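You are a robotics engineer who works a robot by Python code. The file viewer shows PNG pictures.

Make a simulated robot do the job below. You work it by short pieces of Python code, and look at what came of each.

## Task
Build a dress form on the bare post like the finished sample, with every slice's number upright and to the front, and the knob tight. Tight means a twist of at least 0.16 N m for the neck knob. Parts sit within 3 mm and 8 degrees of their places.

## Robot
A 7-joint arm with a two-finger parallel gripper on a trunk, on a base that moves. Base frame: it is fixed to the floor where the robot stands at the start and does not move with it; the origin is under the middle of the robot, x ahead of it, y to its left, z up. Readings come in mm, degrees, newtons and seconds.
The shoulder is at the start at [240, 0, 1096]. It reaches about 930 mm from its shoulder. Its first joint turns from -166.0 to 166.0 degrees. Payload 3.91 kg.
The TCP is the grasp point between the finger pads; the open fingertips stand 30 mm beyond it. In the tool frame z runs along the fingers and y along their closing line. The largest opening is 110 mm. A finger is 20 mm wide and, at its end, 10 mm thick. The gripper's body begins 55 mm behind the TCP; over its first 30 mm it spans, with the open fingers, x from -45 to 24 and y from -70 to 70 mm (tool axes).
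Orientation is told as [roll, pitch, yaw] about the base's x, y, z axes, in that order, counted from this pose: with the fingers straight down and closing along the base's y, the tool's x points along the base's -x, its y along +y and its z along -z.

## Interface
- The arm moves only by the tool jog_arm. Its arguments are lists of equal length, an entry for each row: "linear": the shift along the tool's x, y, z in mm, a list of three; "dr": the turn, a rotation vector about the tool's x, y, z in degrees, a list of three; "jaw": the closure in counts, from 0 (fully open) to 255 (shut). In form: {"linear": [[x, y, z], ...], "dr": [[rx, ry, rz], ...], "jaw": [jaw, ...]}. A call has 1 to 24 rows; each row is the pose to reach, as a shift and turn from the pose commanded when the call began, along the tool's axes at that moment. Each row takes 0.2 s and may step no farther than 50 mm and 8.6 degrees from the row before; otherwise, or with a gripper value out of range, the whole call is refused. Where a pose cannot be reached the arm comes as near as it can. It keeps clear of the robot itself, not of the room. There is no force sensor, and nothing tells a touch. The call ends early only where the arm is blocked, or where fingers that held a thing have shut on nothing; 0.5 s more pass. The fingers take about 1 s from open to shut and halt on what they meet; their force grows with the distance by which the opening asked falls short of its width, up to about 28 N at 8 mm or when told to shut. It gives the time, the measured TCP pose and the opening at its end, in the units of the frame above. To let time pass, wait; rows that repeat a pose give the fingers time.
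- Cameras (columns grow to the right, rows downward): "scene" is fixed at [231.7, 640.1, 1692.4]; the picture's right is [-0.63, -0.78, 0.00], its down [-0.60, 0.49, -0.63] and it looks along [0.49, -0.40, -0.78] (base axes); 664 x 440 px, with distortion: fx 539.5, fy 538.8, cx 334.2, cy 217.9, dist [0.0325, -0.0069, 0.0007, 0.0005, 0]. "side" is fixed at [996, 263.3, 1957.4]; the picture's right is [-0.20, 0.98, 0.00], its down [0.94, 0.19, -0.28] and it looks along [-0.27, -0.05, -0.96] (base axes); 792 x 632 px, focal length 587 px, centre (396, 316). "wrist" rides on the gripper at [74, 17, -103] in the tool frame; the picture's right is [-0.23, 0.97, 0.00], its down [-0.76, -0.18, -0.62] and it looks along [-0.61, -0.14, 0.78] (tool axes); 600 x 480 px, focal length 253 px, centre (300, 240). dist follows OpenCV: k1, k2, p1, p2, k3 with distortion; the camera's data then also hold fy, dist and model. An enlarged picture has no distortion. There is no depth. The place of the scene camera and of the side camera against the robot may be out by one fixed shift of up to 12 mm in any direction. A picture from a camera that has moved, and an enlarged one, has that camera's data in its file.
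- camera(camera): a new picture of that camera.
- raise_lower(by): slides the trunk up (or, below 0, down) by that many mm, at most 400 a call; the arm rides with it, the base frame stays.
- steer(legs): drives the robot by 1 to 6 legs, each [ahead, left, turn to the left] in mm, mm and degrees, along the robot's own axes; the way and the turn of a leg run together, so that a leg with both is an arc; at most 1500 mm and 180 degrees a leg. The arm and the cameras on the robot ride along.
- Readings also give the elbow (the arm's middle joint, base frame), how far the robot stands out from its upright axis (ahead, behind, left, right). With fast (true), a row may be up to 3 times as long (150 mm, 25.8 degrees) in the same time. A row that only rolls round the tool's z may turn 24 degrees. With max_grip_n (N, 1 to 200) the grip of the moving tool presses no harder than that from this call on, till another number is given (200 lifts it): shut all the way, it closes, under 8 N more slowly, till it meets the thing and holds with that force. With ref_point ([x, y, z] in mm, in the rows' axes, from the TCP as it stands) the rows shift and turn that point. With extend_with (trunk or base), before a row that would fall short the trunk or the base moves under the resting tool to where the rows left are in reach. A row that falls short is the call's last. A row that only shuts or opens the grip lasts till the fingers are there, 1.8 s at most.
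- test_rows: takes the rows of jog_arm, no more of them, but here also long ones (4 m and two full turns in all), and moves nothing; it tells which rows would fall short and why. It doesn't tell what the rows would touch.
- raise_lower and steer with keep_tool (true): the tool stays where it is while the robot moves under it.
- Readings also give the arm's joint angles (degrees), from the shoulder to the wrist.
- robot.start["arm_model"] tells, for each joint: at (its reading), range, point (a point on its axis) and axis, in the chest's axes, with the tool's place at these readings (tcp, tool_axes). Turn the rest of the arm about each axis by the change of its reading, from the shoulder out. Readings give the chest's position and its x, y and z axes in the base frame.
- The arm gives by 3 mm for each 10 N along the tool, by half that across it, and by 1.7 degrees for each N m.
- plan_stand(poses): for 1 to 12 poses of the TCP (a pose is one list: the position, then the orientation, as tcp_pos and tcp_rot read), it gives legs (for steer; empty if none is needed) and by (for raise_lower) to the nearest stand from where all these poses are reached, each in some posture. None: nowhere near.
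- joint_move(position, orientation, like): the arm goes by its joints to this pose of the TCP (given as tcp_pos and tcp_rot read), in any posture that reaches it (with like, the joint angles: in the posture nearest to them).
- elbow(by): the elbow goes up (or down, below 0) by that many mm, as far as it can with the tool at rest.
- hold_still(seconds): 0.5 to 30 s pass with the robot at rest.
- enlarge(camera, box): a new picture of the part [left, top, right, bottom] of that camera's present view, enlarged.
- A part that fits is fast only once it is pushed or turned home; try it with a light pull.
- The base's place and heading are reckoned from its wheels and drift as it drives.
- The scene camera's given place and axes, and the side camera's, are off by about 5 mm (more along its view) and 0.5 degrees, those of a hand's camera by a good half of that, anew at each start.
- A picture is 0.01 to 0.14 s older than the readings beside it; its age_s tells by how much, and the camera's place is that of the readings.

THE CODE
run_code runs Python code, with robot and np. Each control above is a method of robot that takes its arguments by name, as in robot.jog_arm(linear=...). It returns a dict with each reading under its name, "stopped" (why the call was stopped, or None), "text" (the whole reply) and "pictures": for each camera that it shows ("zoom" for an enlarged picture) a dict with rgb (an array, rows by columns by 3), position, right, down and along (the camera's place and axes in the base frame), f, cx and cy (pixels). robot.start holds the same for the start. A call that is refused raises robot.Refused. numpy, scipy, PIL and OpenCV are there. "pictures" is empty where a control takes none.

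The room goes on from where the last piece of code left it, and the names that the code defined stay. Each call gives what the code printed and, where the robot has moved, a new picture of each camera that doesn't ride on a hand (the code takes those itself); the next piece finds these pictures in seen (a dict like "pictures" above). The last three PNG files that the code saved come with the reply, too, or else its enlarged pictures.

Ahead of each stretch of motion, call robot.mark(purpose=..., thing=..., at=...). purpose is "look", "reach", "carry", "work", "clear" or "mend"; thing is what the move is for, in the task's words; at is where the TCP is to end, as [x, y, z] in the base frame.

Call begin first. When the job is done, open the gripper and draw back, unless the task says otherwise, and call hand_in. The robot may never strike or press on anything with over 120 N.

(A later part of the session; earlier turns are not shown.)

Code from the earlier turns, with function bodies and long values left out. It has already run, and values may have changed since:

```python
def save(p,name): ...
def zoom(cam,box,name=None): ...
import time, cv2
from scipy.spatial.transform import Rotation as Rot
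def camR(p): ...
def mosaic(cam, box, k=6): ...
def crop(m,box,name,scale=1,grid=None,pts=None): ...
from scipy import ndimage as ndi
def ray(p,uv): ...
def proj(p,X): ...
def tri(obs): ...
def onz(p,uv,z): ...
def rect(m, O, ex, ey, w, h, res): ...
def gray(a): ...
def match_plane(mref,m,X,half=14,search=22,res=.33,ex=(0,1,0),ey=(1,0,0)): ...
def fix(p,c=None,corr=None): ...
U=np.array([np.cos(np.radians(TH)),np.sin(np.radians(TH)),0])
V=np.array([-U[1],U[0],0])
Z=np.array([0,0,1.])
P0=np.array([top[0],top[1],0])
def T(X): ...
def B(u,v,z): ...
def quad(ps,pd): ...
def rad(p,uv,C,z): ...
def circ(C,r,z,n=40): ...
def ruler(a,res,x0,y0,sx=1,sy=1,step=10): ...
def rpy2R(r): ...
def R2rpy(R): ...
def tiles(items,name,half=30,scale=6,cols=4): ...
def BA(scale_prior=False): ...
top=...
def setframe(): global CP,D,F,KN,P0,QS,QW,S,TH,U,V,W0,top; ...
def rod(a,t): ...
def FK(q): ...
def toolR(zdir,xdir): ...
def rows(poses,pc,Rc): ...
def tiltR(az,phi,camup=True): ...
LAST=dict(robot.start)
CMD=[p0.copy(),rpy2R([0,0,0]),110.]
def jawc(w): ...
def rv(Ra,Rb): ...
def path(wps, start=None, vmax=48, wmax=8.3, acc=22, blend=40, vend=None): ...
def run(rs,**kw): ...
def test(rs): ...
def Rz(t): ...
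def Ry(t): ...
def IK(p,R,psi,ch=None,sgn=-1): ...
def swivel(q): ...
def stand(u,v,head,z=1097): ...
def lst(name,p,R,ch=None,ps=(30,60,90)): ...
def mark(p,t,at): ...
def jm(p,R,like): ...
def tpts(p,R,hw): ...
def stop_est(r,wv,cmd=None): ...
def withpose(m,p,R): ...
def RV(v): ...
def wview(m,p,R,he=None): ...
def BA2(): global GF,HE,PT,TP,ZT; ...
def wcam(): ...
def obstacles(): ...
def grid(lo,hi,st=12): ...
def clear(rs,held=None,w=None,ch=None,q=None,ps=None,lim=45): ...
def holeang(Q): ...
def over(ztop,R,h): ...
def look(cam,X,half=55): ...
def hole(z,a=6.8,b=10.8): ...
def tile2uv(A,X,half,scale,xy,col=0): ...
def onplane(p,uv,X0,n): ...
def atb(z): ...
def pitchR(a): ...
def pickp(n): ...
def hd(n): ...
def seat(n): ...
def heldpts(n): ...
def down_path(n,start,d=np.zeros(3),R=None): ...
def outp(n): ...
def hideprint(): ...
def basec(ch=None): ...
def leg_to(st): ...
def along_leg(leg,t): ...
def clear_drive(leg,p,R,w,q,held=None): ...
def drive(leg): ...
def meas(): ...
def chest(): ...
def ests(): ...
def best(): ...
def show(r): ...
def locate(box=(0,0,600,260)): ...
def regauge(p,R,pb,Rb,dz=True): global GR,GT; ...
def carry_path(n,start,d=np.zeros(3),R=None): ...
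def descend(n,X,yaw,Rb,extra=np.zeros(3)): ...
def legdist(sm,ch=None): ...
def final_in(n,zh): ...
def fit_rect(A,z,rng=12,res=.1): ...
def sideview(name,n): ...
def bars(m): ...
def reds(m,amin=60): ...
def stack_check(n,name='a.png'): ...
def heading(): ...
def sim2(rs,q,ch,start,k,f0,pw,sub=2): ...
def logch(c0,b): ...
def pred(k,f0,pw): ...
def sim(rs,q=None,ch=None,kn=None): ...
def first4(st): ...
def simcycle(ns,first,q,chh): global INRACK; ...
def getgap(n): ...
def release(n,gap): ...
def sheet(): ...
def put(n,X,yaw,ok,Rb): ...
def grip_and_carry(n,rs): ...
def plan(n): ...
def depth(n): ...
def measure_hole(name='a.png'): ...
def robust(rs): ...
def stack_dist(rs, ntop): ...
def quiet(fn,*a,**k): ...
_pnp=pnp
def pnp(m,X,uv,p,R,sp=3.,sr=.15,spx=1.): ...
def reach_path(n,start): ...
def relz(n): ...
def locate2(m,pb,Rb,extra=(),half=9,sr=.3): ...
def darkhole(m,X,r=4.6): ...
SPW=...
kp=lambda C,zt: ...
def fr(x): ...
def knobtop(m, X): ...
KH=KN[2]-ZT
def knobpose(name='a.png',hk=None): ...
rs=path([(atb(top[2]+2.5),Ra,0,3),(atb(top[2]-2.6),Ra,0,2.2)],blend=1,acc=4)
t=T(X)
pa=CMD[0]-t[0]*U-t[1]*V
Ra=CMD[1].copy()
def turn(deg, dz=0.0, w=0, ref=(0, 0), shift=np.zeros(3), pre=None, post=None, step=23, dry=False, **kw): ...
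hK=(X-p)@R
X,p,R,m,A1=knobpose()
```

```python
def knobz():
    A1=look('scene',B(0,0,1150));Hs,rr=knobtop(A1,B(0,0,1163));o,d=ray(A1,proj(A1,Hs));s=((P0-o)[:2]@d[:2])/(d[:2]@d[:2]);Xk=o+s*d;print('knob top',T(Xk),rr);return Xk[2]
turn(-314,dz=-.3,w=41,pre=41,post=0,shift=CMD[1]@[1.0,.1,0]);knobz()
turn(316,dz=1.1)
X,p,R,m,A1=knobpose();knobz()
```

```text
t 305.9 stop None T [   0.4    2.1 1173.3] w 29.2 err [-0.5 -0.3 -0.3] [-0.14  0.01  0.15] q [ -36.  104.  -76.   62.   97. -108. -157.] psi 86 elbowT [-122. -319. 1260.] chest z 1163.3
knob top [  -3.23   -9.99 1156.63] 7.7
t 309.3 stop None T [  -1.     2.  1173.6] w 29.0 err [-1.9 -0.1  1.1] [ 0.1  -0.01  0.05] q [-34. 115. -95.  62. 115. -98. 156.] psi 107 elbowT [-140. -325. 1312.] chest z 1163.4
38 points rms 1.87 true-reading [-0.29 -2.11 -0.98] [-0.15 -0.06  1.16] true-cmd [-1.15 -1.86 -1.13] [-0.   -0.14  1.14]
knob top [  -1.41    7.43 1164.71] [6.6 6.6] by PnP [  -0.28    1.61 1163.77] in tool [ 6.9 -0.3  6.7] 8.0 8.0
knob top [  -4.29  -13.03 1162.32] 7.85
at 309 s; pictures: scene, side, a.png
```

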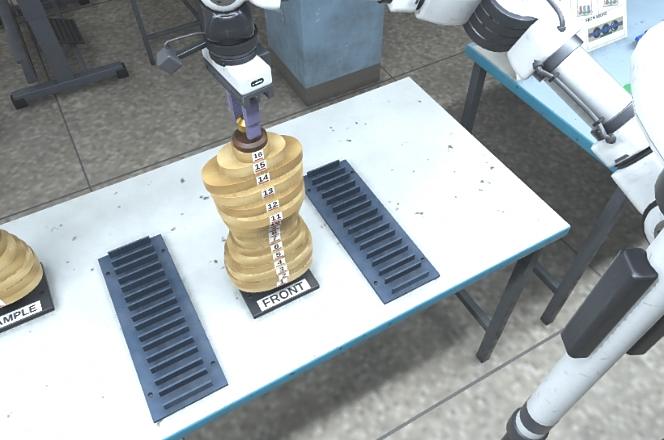

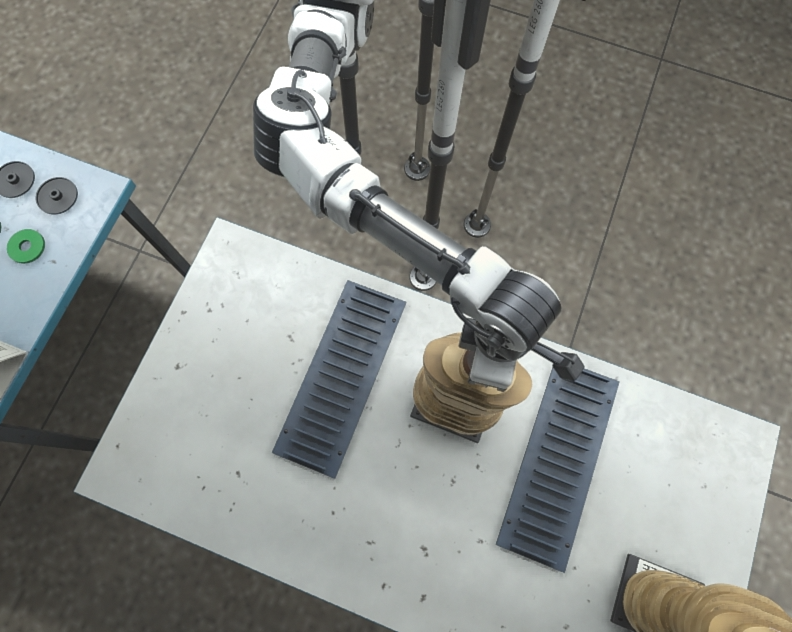

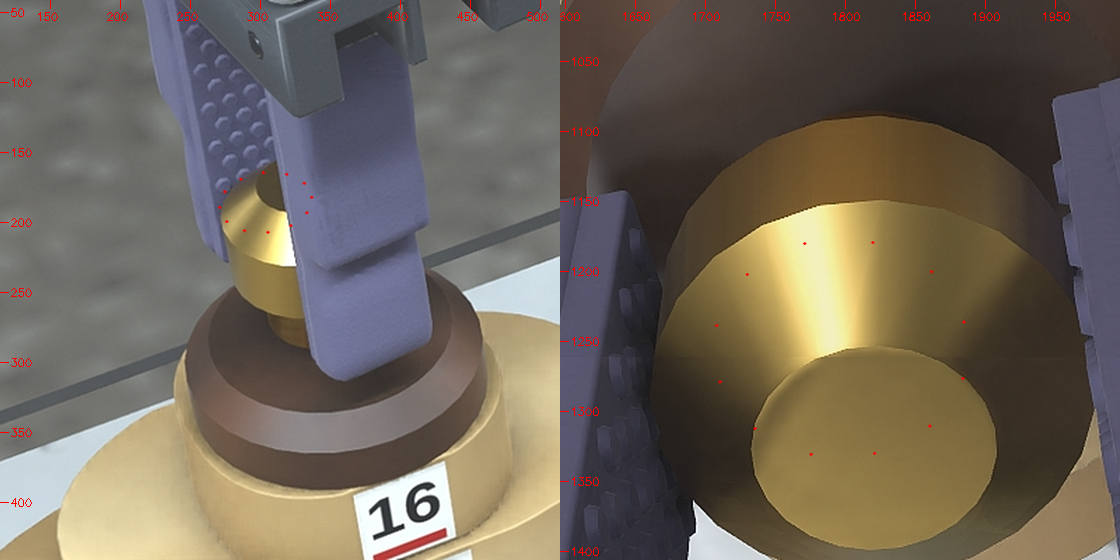

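```python
def knobz(name=None):
    A1=look('scene',B(0,0,1148));I=cv2.GaussianBlur(A1['rgb'].astype(np.float32),(0,0),.8);G=np.sqrt(np.hypot(*np.gradient(I,axis=(0,1))).sum(2))
    brass=ndi.binary_dilation((I[...,0]>1.3*I[...,2])&(I[...,1]>1.25*I[...,2]),iterations=3);G=G*brass
    zs=np.arange(1158,1170,.05);mk=lambda z:np.vstack([circ(P0,7.9,z,60),circ(P0,14.85,z-7,100),circ(P0,14.85,z-19,100)])
    sc=[ndi.map_coordinates(G,(proj(A1,mk(z))-.5).T[::-1],order=1).sum() for z in zs];z=zs[np.argmax(sc)];print('knob top z %.2f'%z)
    if name: tiles([(A1,proj(A1,B(0,0,1145)),proj(A1,mk(z)[::5]))],name,half=130,scale=2,cols=1)
    return z
_pnp0=_pnp
def _pnp(m,X,uv,p,R,sp=3.,sr=.15,spx=1.):
    X=np.array(X);uv=np.array(uv,float)
    while True:
        pp,RR,e=_pnp0(m,X,uv,p,R,sp,sr,spx);d=np.linalg.norm(proj(wview(m,pp,RR),X)-uv,axis=1)
        if d.max()<.8 or len(X)<7: print('(%d inliers)'%len(X),end=' ');return pp,RR,e
        k=np.arange(len(X))!=d.argmax();X,uv=X[k],uv[k]
knobz('a.png')
pb,Rb=best();p,R=locate2(m,pb,Rb,half=11);print(T(p))
crop(wview(m,p,R),[0,0,3600,1740],'b.png',scale=.28,pts=proj(wview(m,p,R),SPW))
```

```text
knob top z 1165.50
(17 inliers) (27 inliers) 40 points rms 0.13 true-reading [-0.04 -1.9  -1.03] [-0.17 -0.03  1.14] true-cmd [-0.9  -1.65 -1.17] [-0.02 -0.11  1.13]
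[  -0.01    0.83 1171.37]
at 309 s; pictures: a.png, b.png
```

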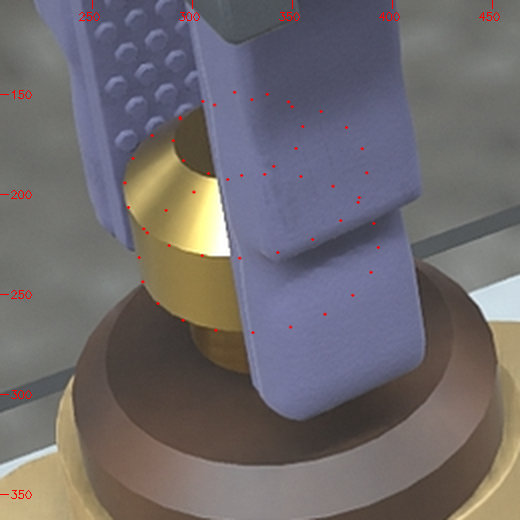

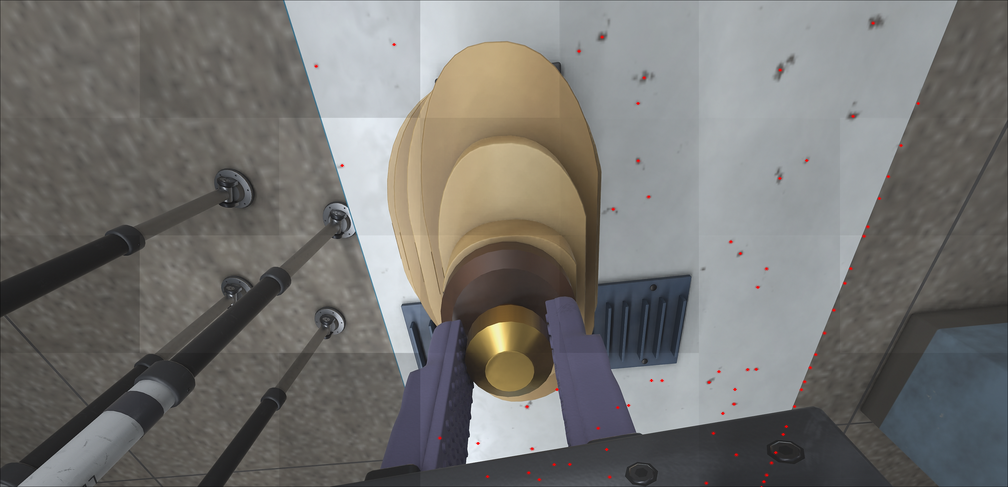

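```python
for i in range(2):
    turn(-316,w=41,pre=41,post=0,shift=(-.5*V if i==0 else np.zeros(3)))
    turn(316,dz=1.1)
    z=knobz('a.png')
```

```text
t 314.5 stop None T [  -0.8    1.5 1173.5] w 29.0 err [-1.8 -0.1  1. ] [-0.   -0.   -0.25] q [ -36.  104.  -76.   62.   96. -109. -157.] psi 85 elbowT [-123. -318. 1256.] chest z 1164.5
t 317.8 stop None T [  -1.1    2.9 1171.3] w 29.0 err [-1.8  1.3 -0.1] [0.01 0.1  0.05] q [-34. 115. -94.  62. 114. -98. 156.] psi 107 elbowT [-139. -325. 1311.] chest z 1164.6
knob top z 1164.45
t 322.6 stop None T [  -1.1    2.8 1170.9] w 29.0 err [-1.8  1.2 -0.5] [ 0.2  -0.22  0.25] q [ -35.  104.  -76.   62.   96. -108. -157.] psi 86 elbowT [-124. -320. 1258.] chest z 1162.3
t 326.0 stop None T [  -1.1    2.  1169.5] w 29.0 err [-2.   0.4 -0.8] [ 0.3  -0.02 -0.05] q [-34. 114. -93.  62. 113. -98. 157.] psi 105 elbowT [-135. -328. 1308.] chest z 1163.6
knob top z 1163.35
at 326 s; pictures: scene, side, a.png
```

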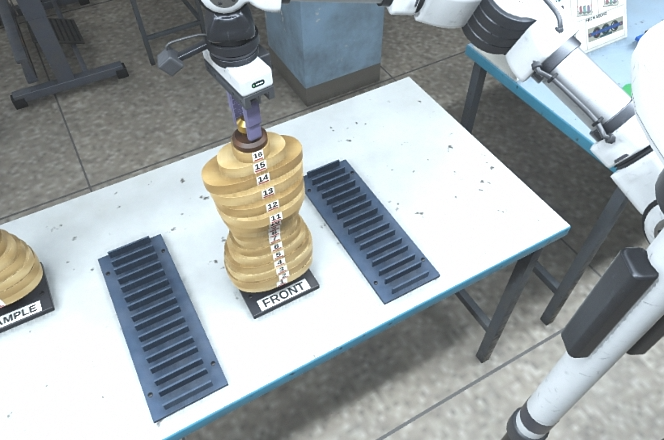

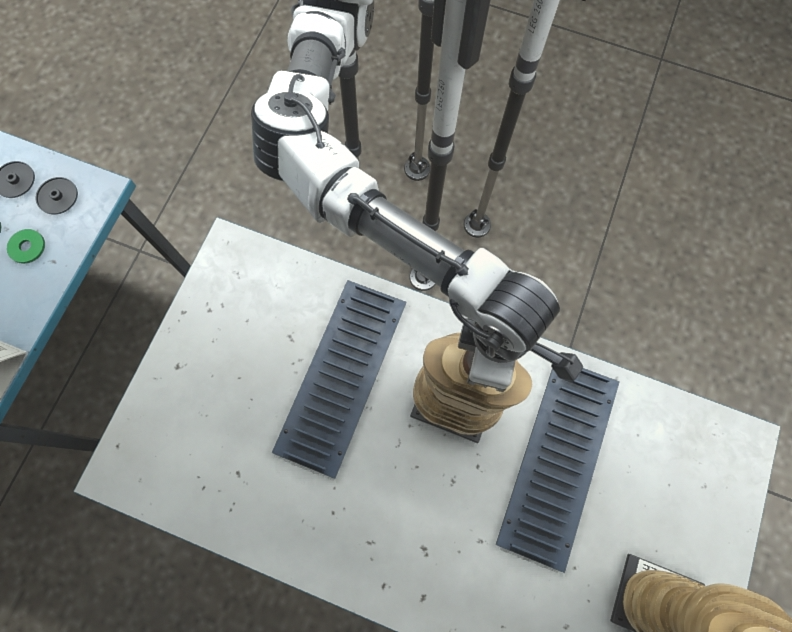

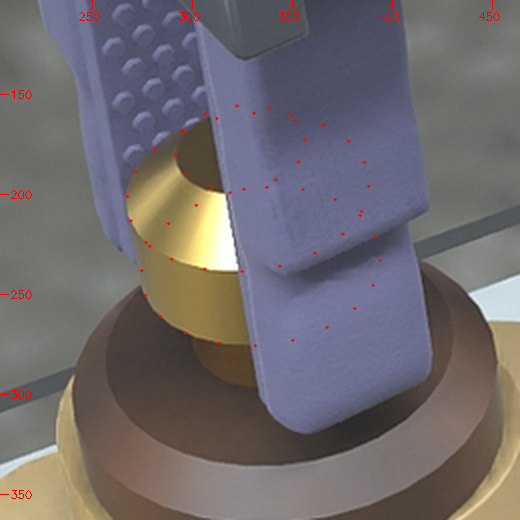

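```python
turn(-316,w=41,pre=41,post=0)
turn(316,dz=1.1)
z=knobz('a.png')
def yawerr(): return [round(float(np.degrees(rv(CMD[1],R))[2]),2) for p,R in ests()]
print(yawerr())
def ringz(r,zs,a0=100,a1=165):
    A1=look('scene',B(0,0,1148));I=cv2.GaussianBlur(A1['rgb'].astype(np.float32),(0,0),.8);G=np.hypot(*np.gradient(I,axis=(0,1))).sum(2)
    a=np.radians(np.linspace(a0,a1,40));mk=lambda z:np.array([B(r*np.cos(t),r*np.sin(t),z) for t in a])
    sc=[ndi.map_coordinates(G,(proj(A1,mk(z))-.5).T[::-1],order=1).sum() for z in zs];return round(float(zs[np.argmax(sc)]),2)
print('knob foot',ringz(9.85,np.arange(1129,1135,.05)),'cap top',ringz(22,np.arange(1129,1134,.05)))
```

```text
t 330.8 stop None T [  -1.3    1.4 1170.9] w 29.5 err [-2.3 -0.2  0.6] [ 0.22  0.06 -0.15] q [ -35.  104.  -76.   63.   96. -108. -156.] psi 85 elbowT [-121. -319. 1254.] chest z 1162.0
t 334.3 stop None T [  -1.2    1.  1168.6] w 29.6 err [-2.3 -0.6 -0.6] [ 0.1  -0.01  0.15] q [-34. 114. -94.  63. 113. -98. 156.] psi 106 elbowT [-137. -325. 1309.] chest z 1164.1
knob top z 1162.55
[0.15, 0.16, 0.04]
knob foot 1132.1 cap top 1131.1
at 334 s; pictures: scene, side, a.png
```

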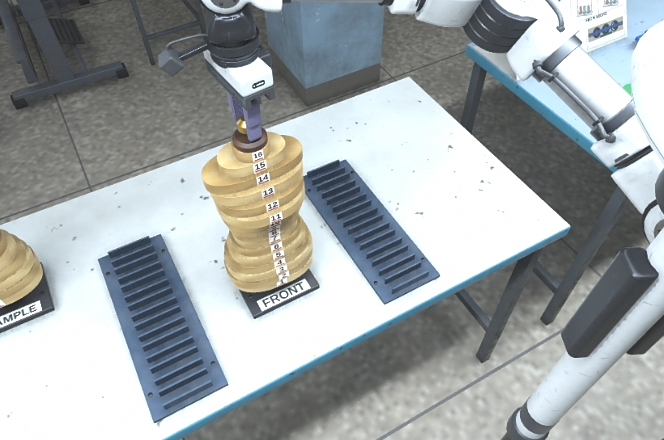

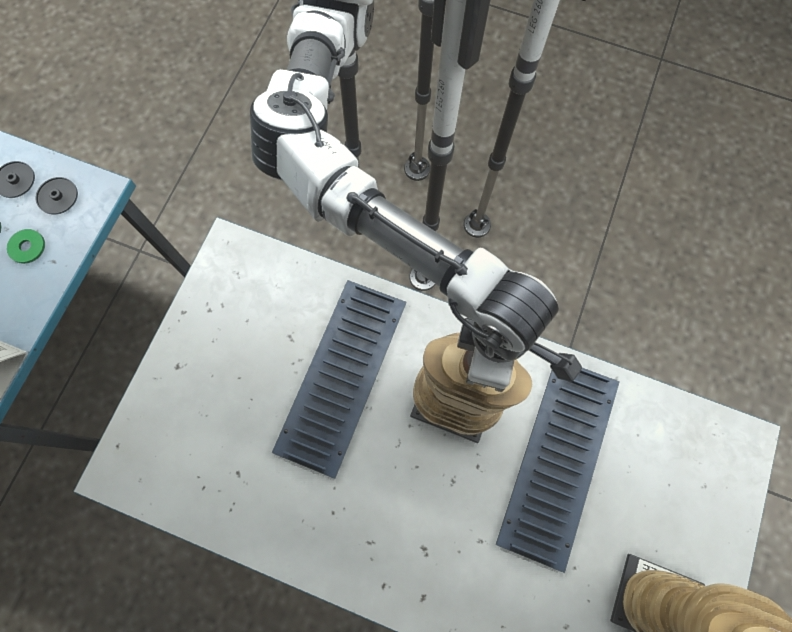

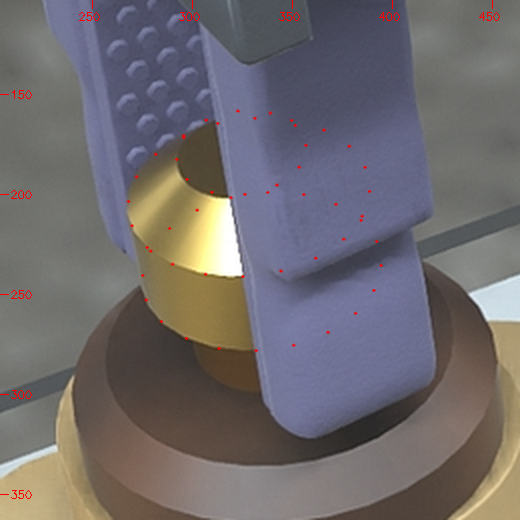

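```python
print({k:v for k,v in LAST.items() if k not in ('pictures','text','arm_model')})
print(CMD)
print(yawerr())
```

```text
{'stopped': None, 't': 334.3, 'tcp_pos': [801.3, 355.1, 1168.6], 'tcp_rot': [0.0, 0.1, -94.3], 'gripper_width': 29.6, 'joint angles': [-34.2, 114.3, -93.5, 62.7, 113.3, -97.9, 156.5], 'elbow': [609.0, 58.8, 1309.3], 'trunk travel left (down, up)': [-678.0, 5.0], 'robot x, y, heading': [86.8, 172.3, -35.8], 'stands out': [566.0, 340.0, 667.0, 340.0], 'chest position': [196.0, 88.1, 1164.1], 'chest axes': [[0.8121, -0.5835, -0.0001], [0.5835, 0.8121, 0.0001], [0.0, -0.0001, 1.0]], "joints allow a turn about the tool's z of": [20.0, -330.0]}
[array([ 802.18,  359.38, 1169.24]), array([[ 0.07,  1.  ,  0.  ],
       [ 1.  , -0.07,  0.  ],
       [-0.  , -0.  , -1.  ]]), 0]
[0.15, 0.16, 0.04]
at 334 s; pictures: none, as the robot has not moved
```

```python
robot.mark(purpose='work',thing='neck knob',at=[float(x) for x in LAST['tcp_pos']])
turn(-316,w=41,pre=41,post=0)
print('gripped',yawerr(),LAST['gripper_width'],LAST['tcp_rot'])
W0=robot.camera(camera='wrist')['pictures']['wrist']
turn(90,dz=0.3)
print('after 90',yawerr(),LAST['gripper_width'],LAST['tcp_rot'])
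W1=robot.camera(camera='wrist')['pictures']['wrist']
knobz()
from PIL import Image
Image.fromarray(np.hstack([W0['rgb'],W1['rgb']])).save('w01.png')
```

```text
t 339.3 stop None T [  -1.5    1.  1168.4] w 29.3 err [-2.6 -0.5 -0.8] [ 0.28 -0.15  0.05] q [ -35.  103.  -75.   63.   96. -108. -156.] psi 85 elbowT [-117. -318. 1253.] chest z 1164.0
gripped [0.05, 0.11, 0.16] 29.3 [-0.1, 0.3, -138.4]
t 340.7 stop None T [  -1.1    1.7 1168.1] w 29.4 err [-2.   0.1 -0.8] [ 0.06 -0.22  0.35] q [ -35.  106.  -79.   63.   99. -106.  -67.] psi 89 elbowT [-125. -320. 1264.] chest z 1163.9
after 90 [0.35, 0.29, 0.24] 29.4 [-0.2, 0.1, 131.9]
knob top z 1162.50
at 341 s; pictures: scene, side, w01.png
```

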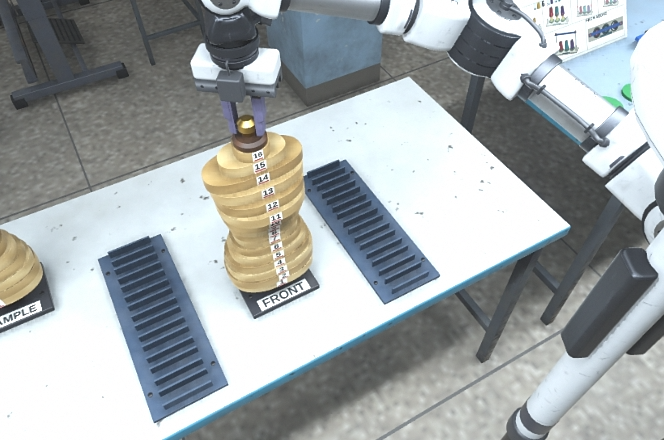

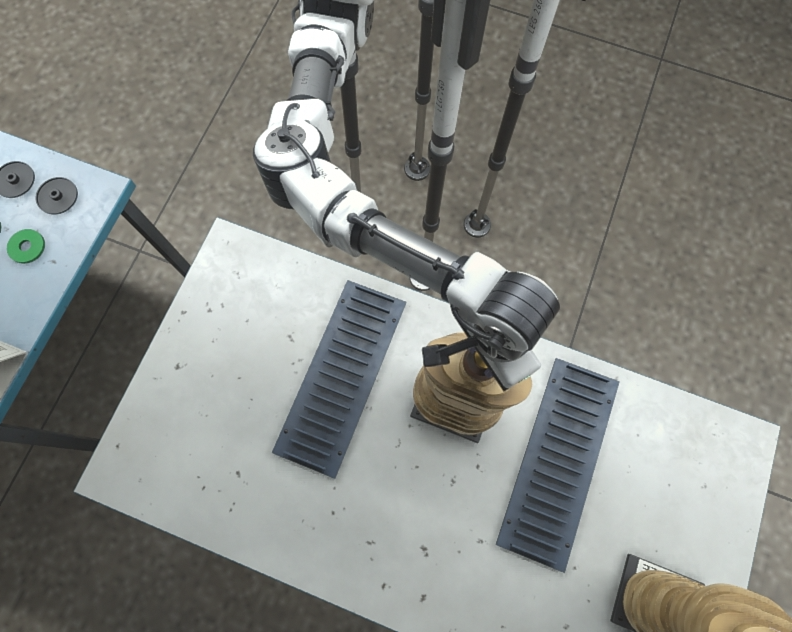

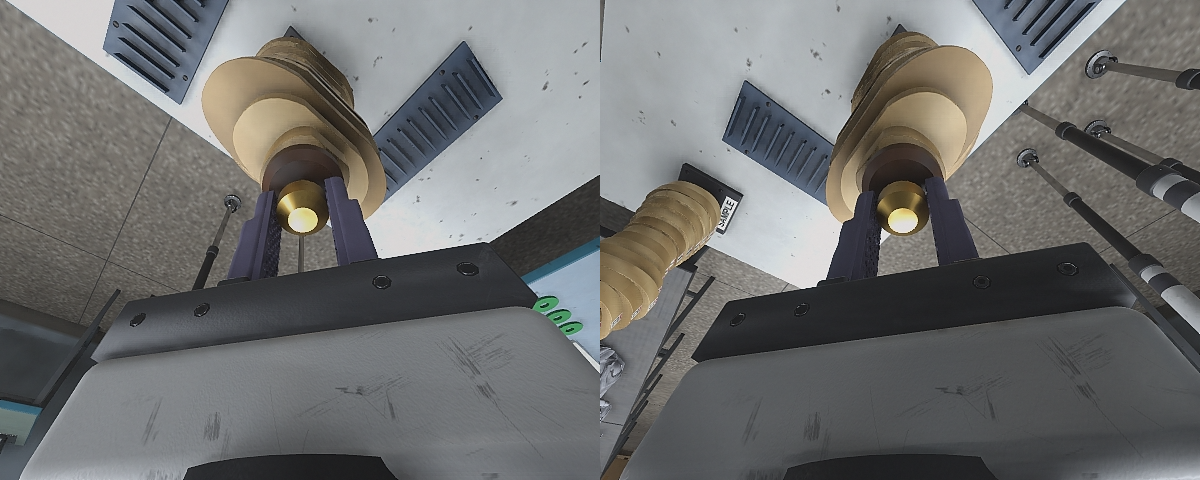

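```python
Z0=robot.enlarge(camera='wrist',box=[252,165,352,245])['pictures']['zoom']
Image.fromarray(Z0['rgb']).save('z0.png')
knobz('k.png')
```

```text
knob top z 1162.50
at 341 s; pictures: z0.png, k.png
```

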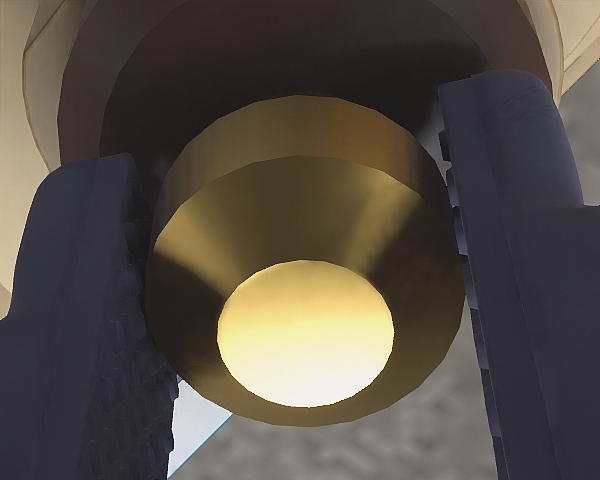

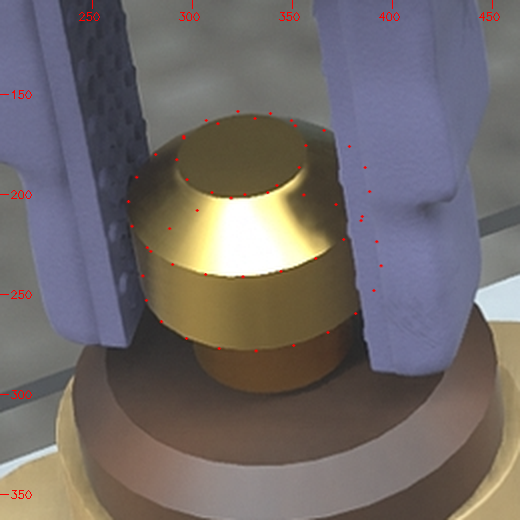

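```python
S0=look('scene',B(0,0,1148))
print(LAST['tcp_rot'],LAST['joint angles'])
turn(52.5,dz=0.0,pre=0,step=12,max_grip_n=200)
print('after',yawerr(),LAST['gripper_width'],LAST['tcp_rot'],LAST['joint angles'])
Z1=robot.enlarge(camera='wrist',box=[252,165,352,245])['pictures']['zoom']
Image.fromarray(np.hstack([Z0['rgb'],Z1['rgb']])).save('z01.png')
knobz('k.png')
```

```text
[-0.2, 0.1, 131.9] [-34.9, 105.6, -79.3, 62.7, 99.3, -106.3, -67.1]
t 342.9 stop None T [  -1.8    0.8 1169.2] w 28.9 err [-2.9 -0.8  0.3] [-0.21 -0.06  0.35] q [ -35.  107.  -81.   63.  101. -105.  -15.] psi 92 elbowT [-126. -322. 1273.] chest z 1162.5
after [0.35, 0.39, 0.39] 28.9 [-0.1, 0.2, 79.4] [-34.7, 106.8, -81.2, 62.8, 101.1, -105.3, -14.9]
knob top z 1162.55
at 343 s; pictures: scene, side, z01.png, k.png
```

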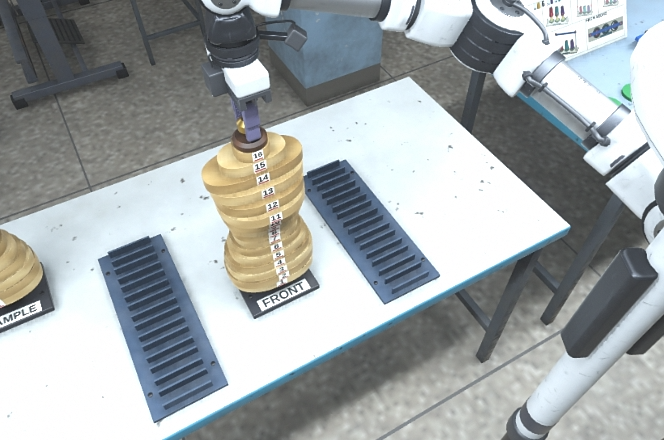

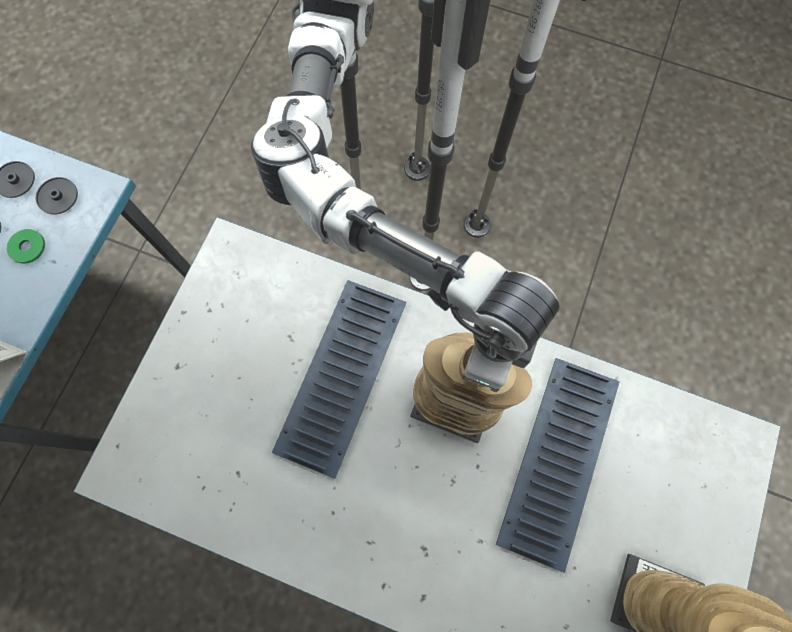

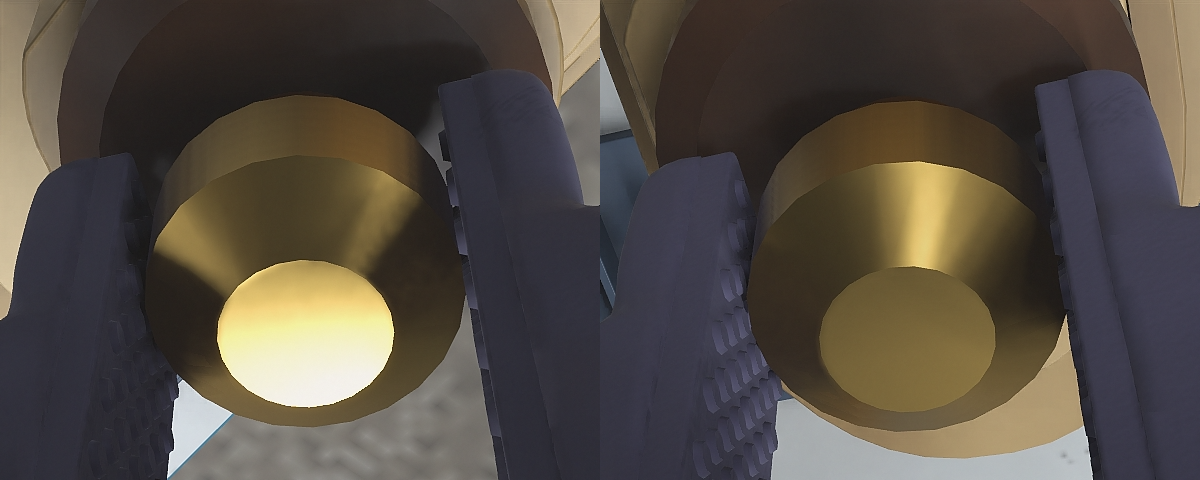

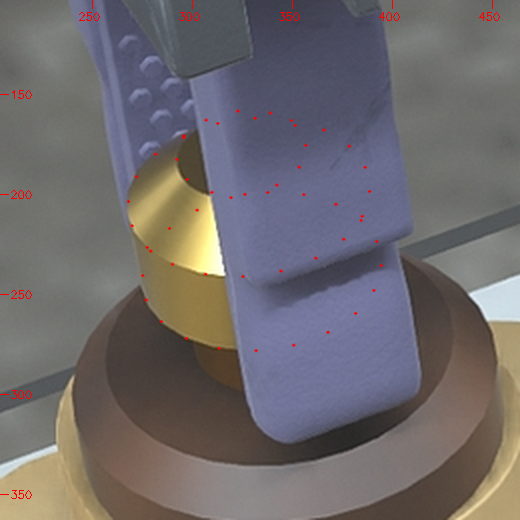

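```python
print({k:v for k,v in Z0.items() if k!='rgb'});print({k:v for k,v in Z1.items() if k!='rgb'})
print({k:v for k,v in S0.items() if k!='rgb'})
a=cv2.resize(Z0['rgb'][80:440,130:490],None,fx=2,fy=2,interpolation=cv2.INTER_CUBIC);b=cv2.resize(Z1['rgb'][85:445,132:492],None,fx=2,fy=2,interpolation=cv2.INTER_CUBIC)
g=lambda x:(255*(x/255.)**.55).astype(np.uint8)
Image.fromarray(np.hstack([g(a),g(b)])).save('z01.png')
```

```text
{'position': array([ 837.3,  290.3, 1272. ]), 'right': array([-0.88, -0.48, -0.  ]), 'down': array([-0.38,  0.69,  0.62]), 'along': array([-0.3 ,  0.55, -0.78]), 'f': 1518.9, 'cx': 288.0, 'cy': 450.0, 'age_s': 0.127}
{'position': array([ 771.5,  286.8, 1271.5]), 'right': array([-0.92,  0.4 , -0.  ]), 'down': array([0.31, 0.72, 0.62]), 'along': array([ 0.25,  0.57, -0.78]), 'f': 1518.9, 'cx': 288.0, 'cy': 450.0, 'age_s': 0.124}
{'position': array([ 233.1 ,  643.75, 1685.23]), 'right': array([-0.63, -0.78, -0.01]), 'down': array([-0.6 ,  0.49, -0.63]), 'along': array([ 0.5 , -0.39, -0.77]), 'f': 3256.7, 'cx': 857.2, 'cy': 784.0, 'age_s': 0.113, 'raw': {'position': array([ 231.7,  640. , 1692.4]), 'right': array([-0.63, -0.78,  0.  ]), 'down': array([-0.6 ,  0.49, -0.63]), 'along': array([ 0.49, -0.4 , -0.78])}, 'cam': 'scene'}
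at 343 s; pictures: z01.png
```

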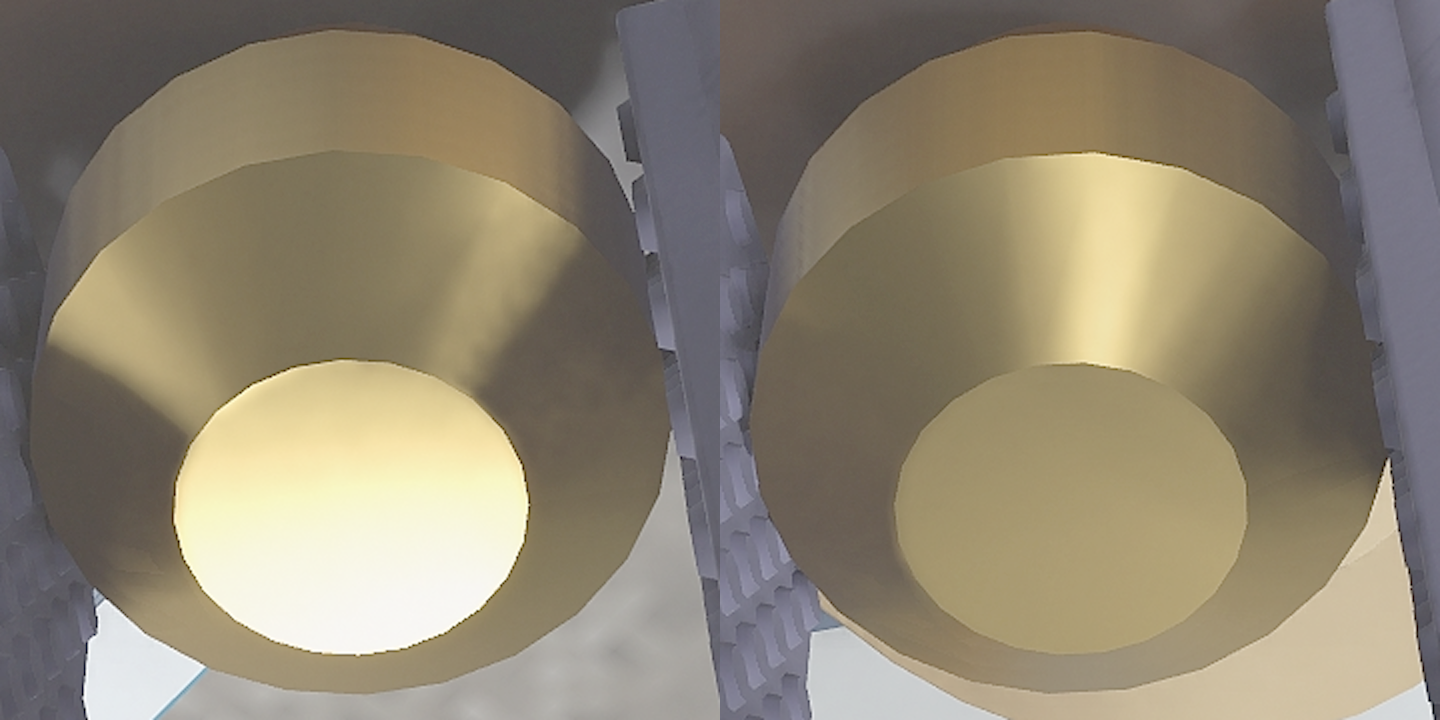

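```python
Wb=[robot.camera(camera='wrist')['pictures']['wrist'] for _ in range(3)]
Zb=robot.enlarge(camera='wrist',box=[150,0,450,240])['pictures']['zoom']
Eb=ests();rb=dict(LAST)
robot.mark(purpose='clear',thing='neck knob',at=[float(x) for x in LAST['tcp_pos']])
r=robot.jog_arm(linear=[[0,0,0]],dr=[[0,0,0]],jaw=[jawc(56)]);LAST.update(r);CMD[2]=56;show(r)
print(rb['tcp_rot'],LAST['tcp_rot'],rb['joint angles'],LAST['joint angles'],yawerr())
Wa=[robot.camera(camera='wrist')['pictures']['wrist'] for _ in range(3)]
Za=robot.enlarge(camera='wrist',box=[150,0,450,240])['pictures']['zoom']
Ea=ests()
for (p0_,R0_),(p1_,R1_) in zip(Eb,Ea): print(p1_-p0_,np.degrees(rv(R0_,R1_)))
Image.fromarray(np.hstack([Wb[0]['rgb'],Wa[0]['rgb']])).save('w01.png')
knobz('k.png')
```

```text
t 344.5 stop None T [  -1.5    0.5 1169.4] w 56.2 err [-2.6 -1.   0.5] [-0.04 -0.2  -0.05] q [ -35.  107.  -81.   63.  101. -105.  -14.] psi 91 elbowT [-125. -322. 1271.] chest z 1162.6
[-0.1, 0.2, 79.4] [-0.2, 0.0, 79.0] [-34.7, 106.8, -81.2, 62.8, 101.1, -105.3, -14.9] [-34.7, 106.8, -81.1, 62.6, 101.1, -105.3, -14.5] [-0.05, -0.07, -0.17]
[ 0.2 -0.3  0.2] [ 0.18 -0.13 -0.4 ]
[ 0.28 -0.86  1.18] [-0.07 -0.12 -0.46]
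[ 0.66 -0.33  1.01] [ 0.16  0.02 -0.56]
knob top z 1162.50
at 345 s; pictures: scene, side, w01.png, k.png
```

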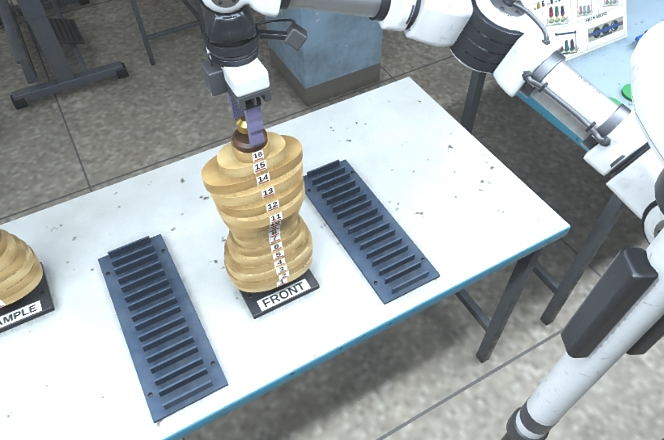

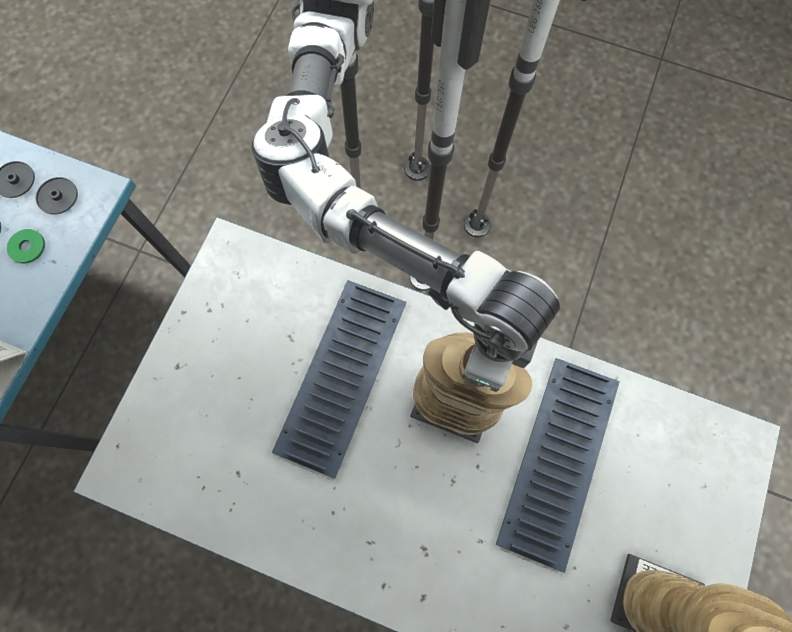

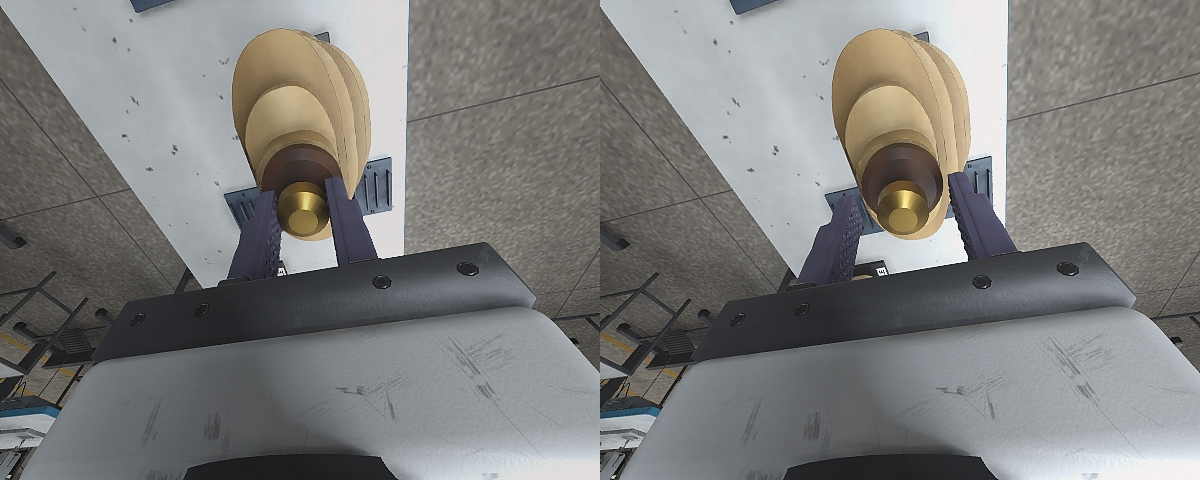

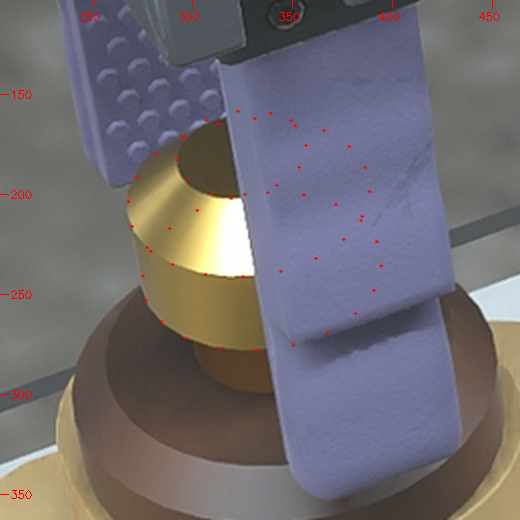

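```python
from scipy.optimize import least_squares
ga=cv2.cvtColor(np.mean([w['rgb'] for w in Wb],0).astype(np.uint8),cv2.COLOR_RGB2GRAY);gb=cv2.cvtColor(np.mean([w['rgb'] for w in Wa],0).astype(np.uint8),cv2.COLOR_RGB2GRAY)
m=np.full(ga.shape,255,np.uint8)
cv2.fillPoly(m,[np.array([[215,15],[385,15],[385,160],[430,230],[505,228],[600,370],[600,480],[0,480],[0,450],[80,350],[115,290],[185,270],[215,180]],np.int32)],0)
pts=cv2.goodFeaturesToTrack(ga,800,.005,5,mask=m);p2,st,er=cv2.calcOpticalFlowPyrLK(ga,gb,pts,None,winSize=(17,17),maxLevel=1)
a_=pts[st[:,0]==1,0];b_=p2[st[:,0]==1,0];w=Wb[0];Rc_=camR(w)
ray_=lambda q:(lambda d:d/np.linalg.norm(d,axis=1)[:,None])(np.c_[(q[:,0]+.5-w['cx'])/w['f'],(q[:,1]+.5-w['cy'])/w['f'],np.ones(len(q))]@Rc_.T)
da,db=ray_(a_),ray_(b_)
s=least_squares(lambda x:((Rot.from_rotvec(x).apply(db)-da)*253).ravel(),np.zeros(3),loss='soft_l1',f_scale=.1)
print(len(da),'rot deg',np.degrees(s.x).round(3).tolist(),'res',np.median(abs(s.fun)),'torque',abs(np.degrees(s.x[2]))/1.7)
t0=T(CMD[0]);print(t0)
for end in [(-110,-110,1225),(-130,-60,1225),(-60,-140,1225),(-100,-100,1215)]:
    rs=path([(B(t0[0],t0[1],1222),CMD[1],70),(B(*end),CMD[1],90)],blend=22)
    print(end,len(rs));print(test(rs))
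print([np.round(T(p),1).tolist() for p,_,_ in rs])
```

```text
798 rot deg [0.033, 0.011, -0.489] res 0.06420801753519784 torque 0.2873812319642642
[   0.88    1.98 1168.94]
(-110, -110, 1225) 6
every row is in reach
(-130, -60, 1225) 6
every row is in reach
(-60, -140, 1225) 6
every row is in reach
(-100, -100, 1215) 6
every row is in reach
[[0.9, 2.0, 1185.6], [-3.3, -2.3, 1219.7], [-35.0, -34.3, 1219.5], [-66.7, -66.3, 1217.3], [-90.2, -90.1, 1215.7], [-100.0, -100.0, 1215.0]]
at 345 s; pictures: scene, side
```

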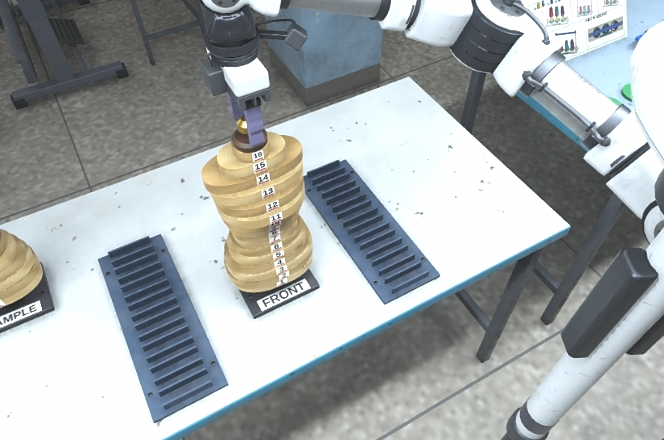

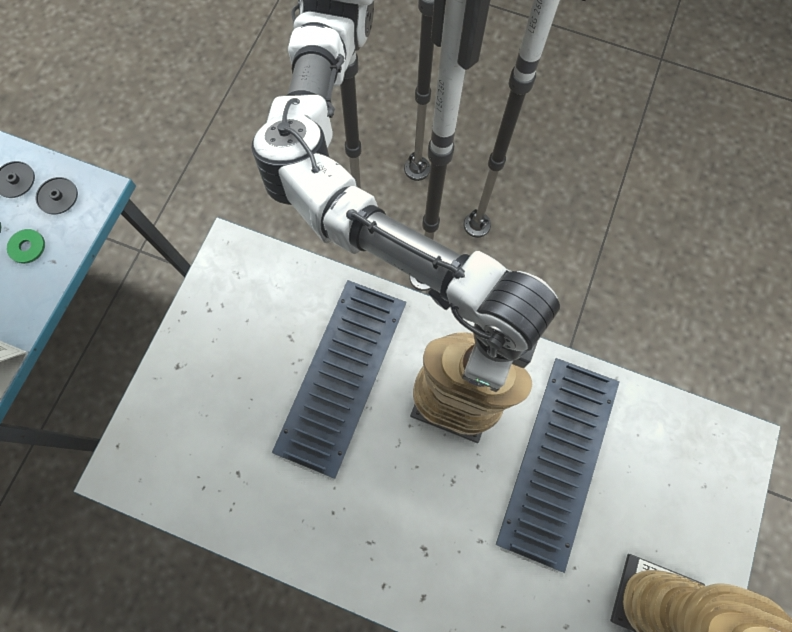

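```python
end=B(-90,-170,1225)
rs=path([(B(t0[0],t0[1],1222),CMD[1],75),(end,CMD[1],105)],blend=22)
tx=test(rs);print(tx);print([np.round(T(p),1).tolist() for p,_,_ in rs])
assert 'every row' in tx
mark('clear','neck knob',end);run(rs)
F1=robot.enlarge(camera='scene',box=[150,100,350,232])['pictures']['zoom']
F2=robot.enlarge(camera='scene',box=[175,195,365,321])['pictures']['zoom']
Image.fromarray(np.hstack([F1['rgb'][:438],F2['rgb'][:438]])).save('f.png')
Image.fromarray(wcam()['rgb']).save('w.png')
knobz('k.png')
```

```text
every row is in reach
[[0.9, 2.0, 1186.1], [-2.5, -4.5, 1220.7], [-24.0, -45.1, 1222.8], [-45.5, -85.9, 1223.5], [-67.1, -126.6, 1224.2], [-83.3, -157.3, 1224.8], [-90.0, -170.0, 1225.0]]
t 346.7 stop None T [ -91.7 -172.  1224.3] w 106.1 err [-2.1 -1.7 -0.7] [ 0.06 -0.21 -0.05] q [  -4.  110.  -65.  101.  115. -109.   -1.] psi 90 elbowT [-134. -505. 1295.] chest z 1162.5
knob top z 1162.55
at 347 s; pictures: scene, side, f.png, w.png, k.png
```

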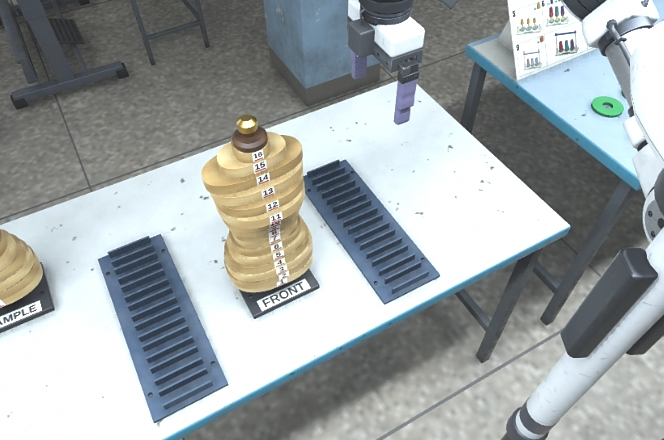

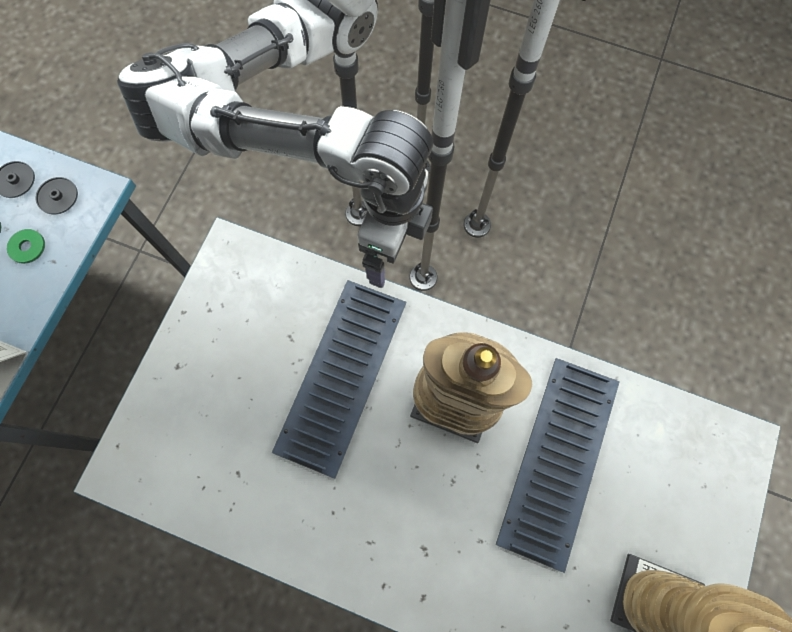

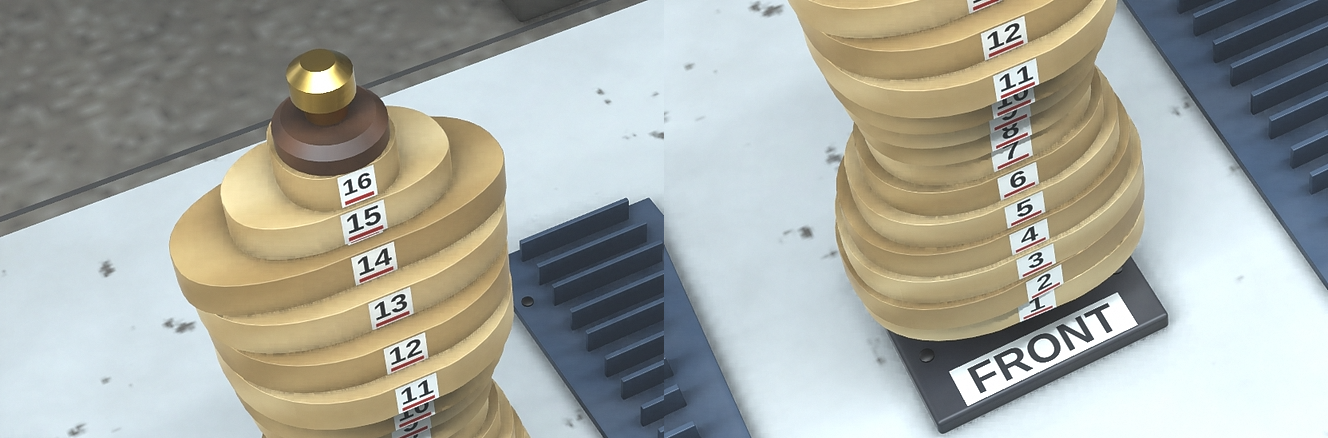

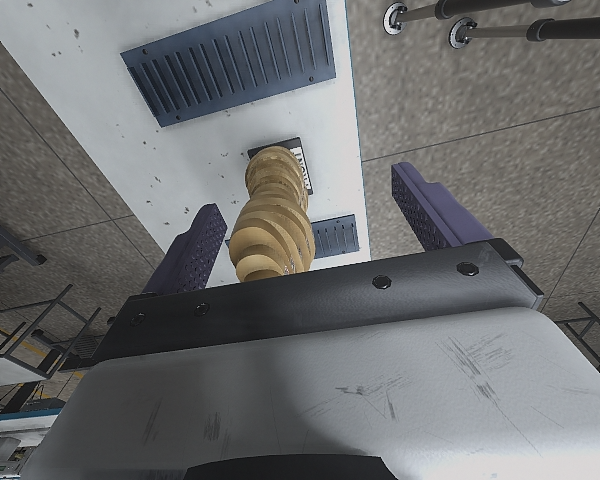

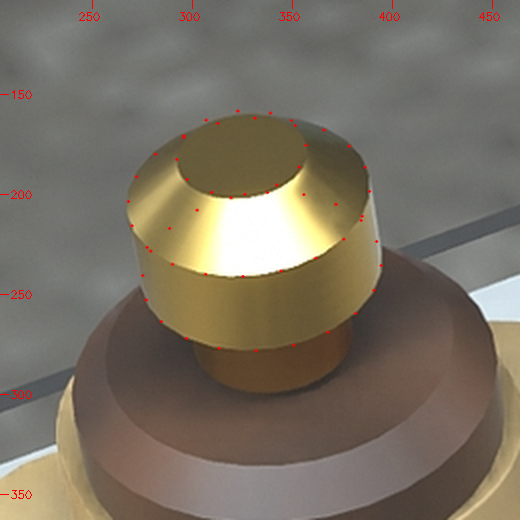

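Request:
hand_in()

```text
Handed in.
```

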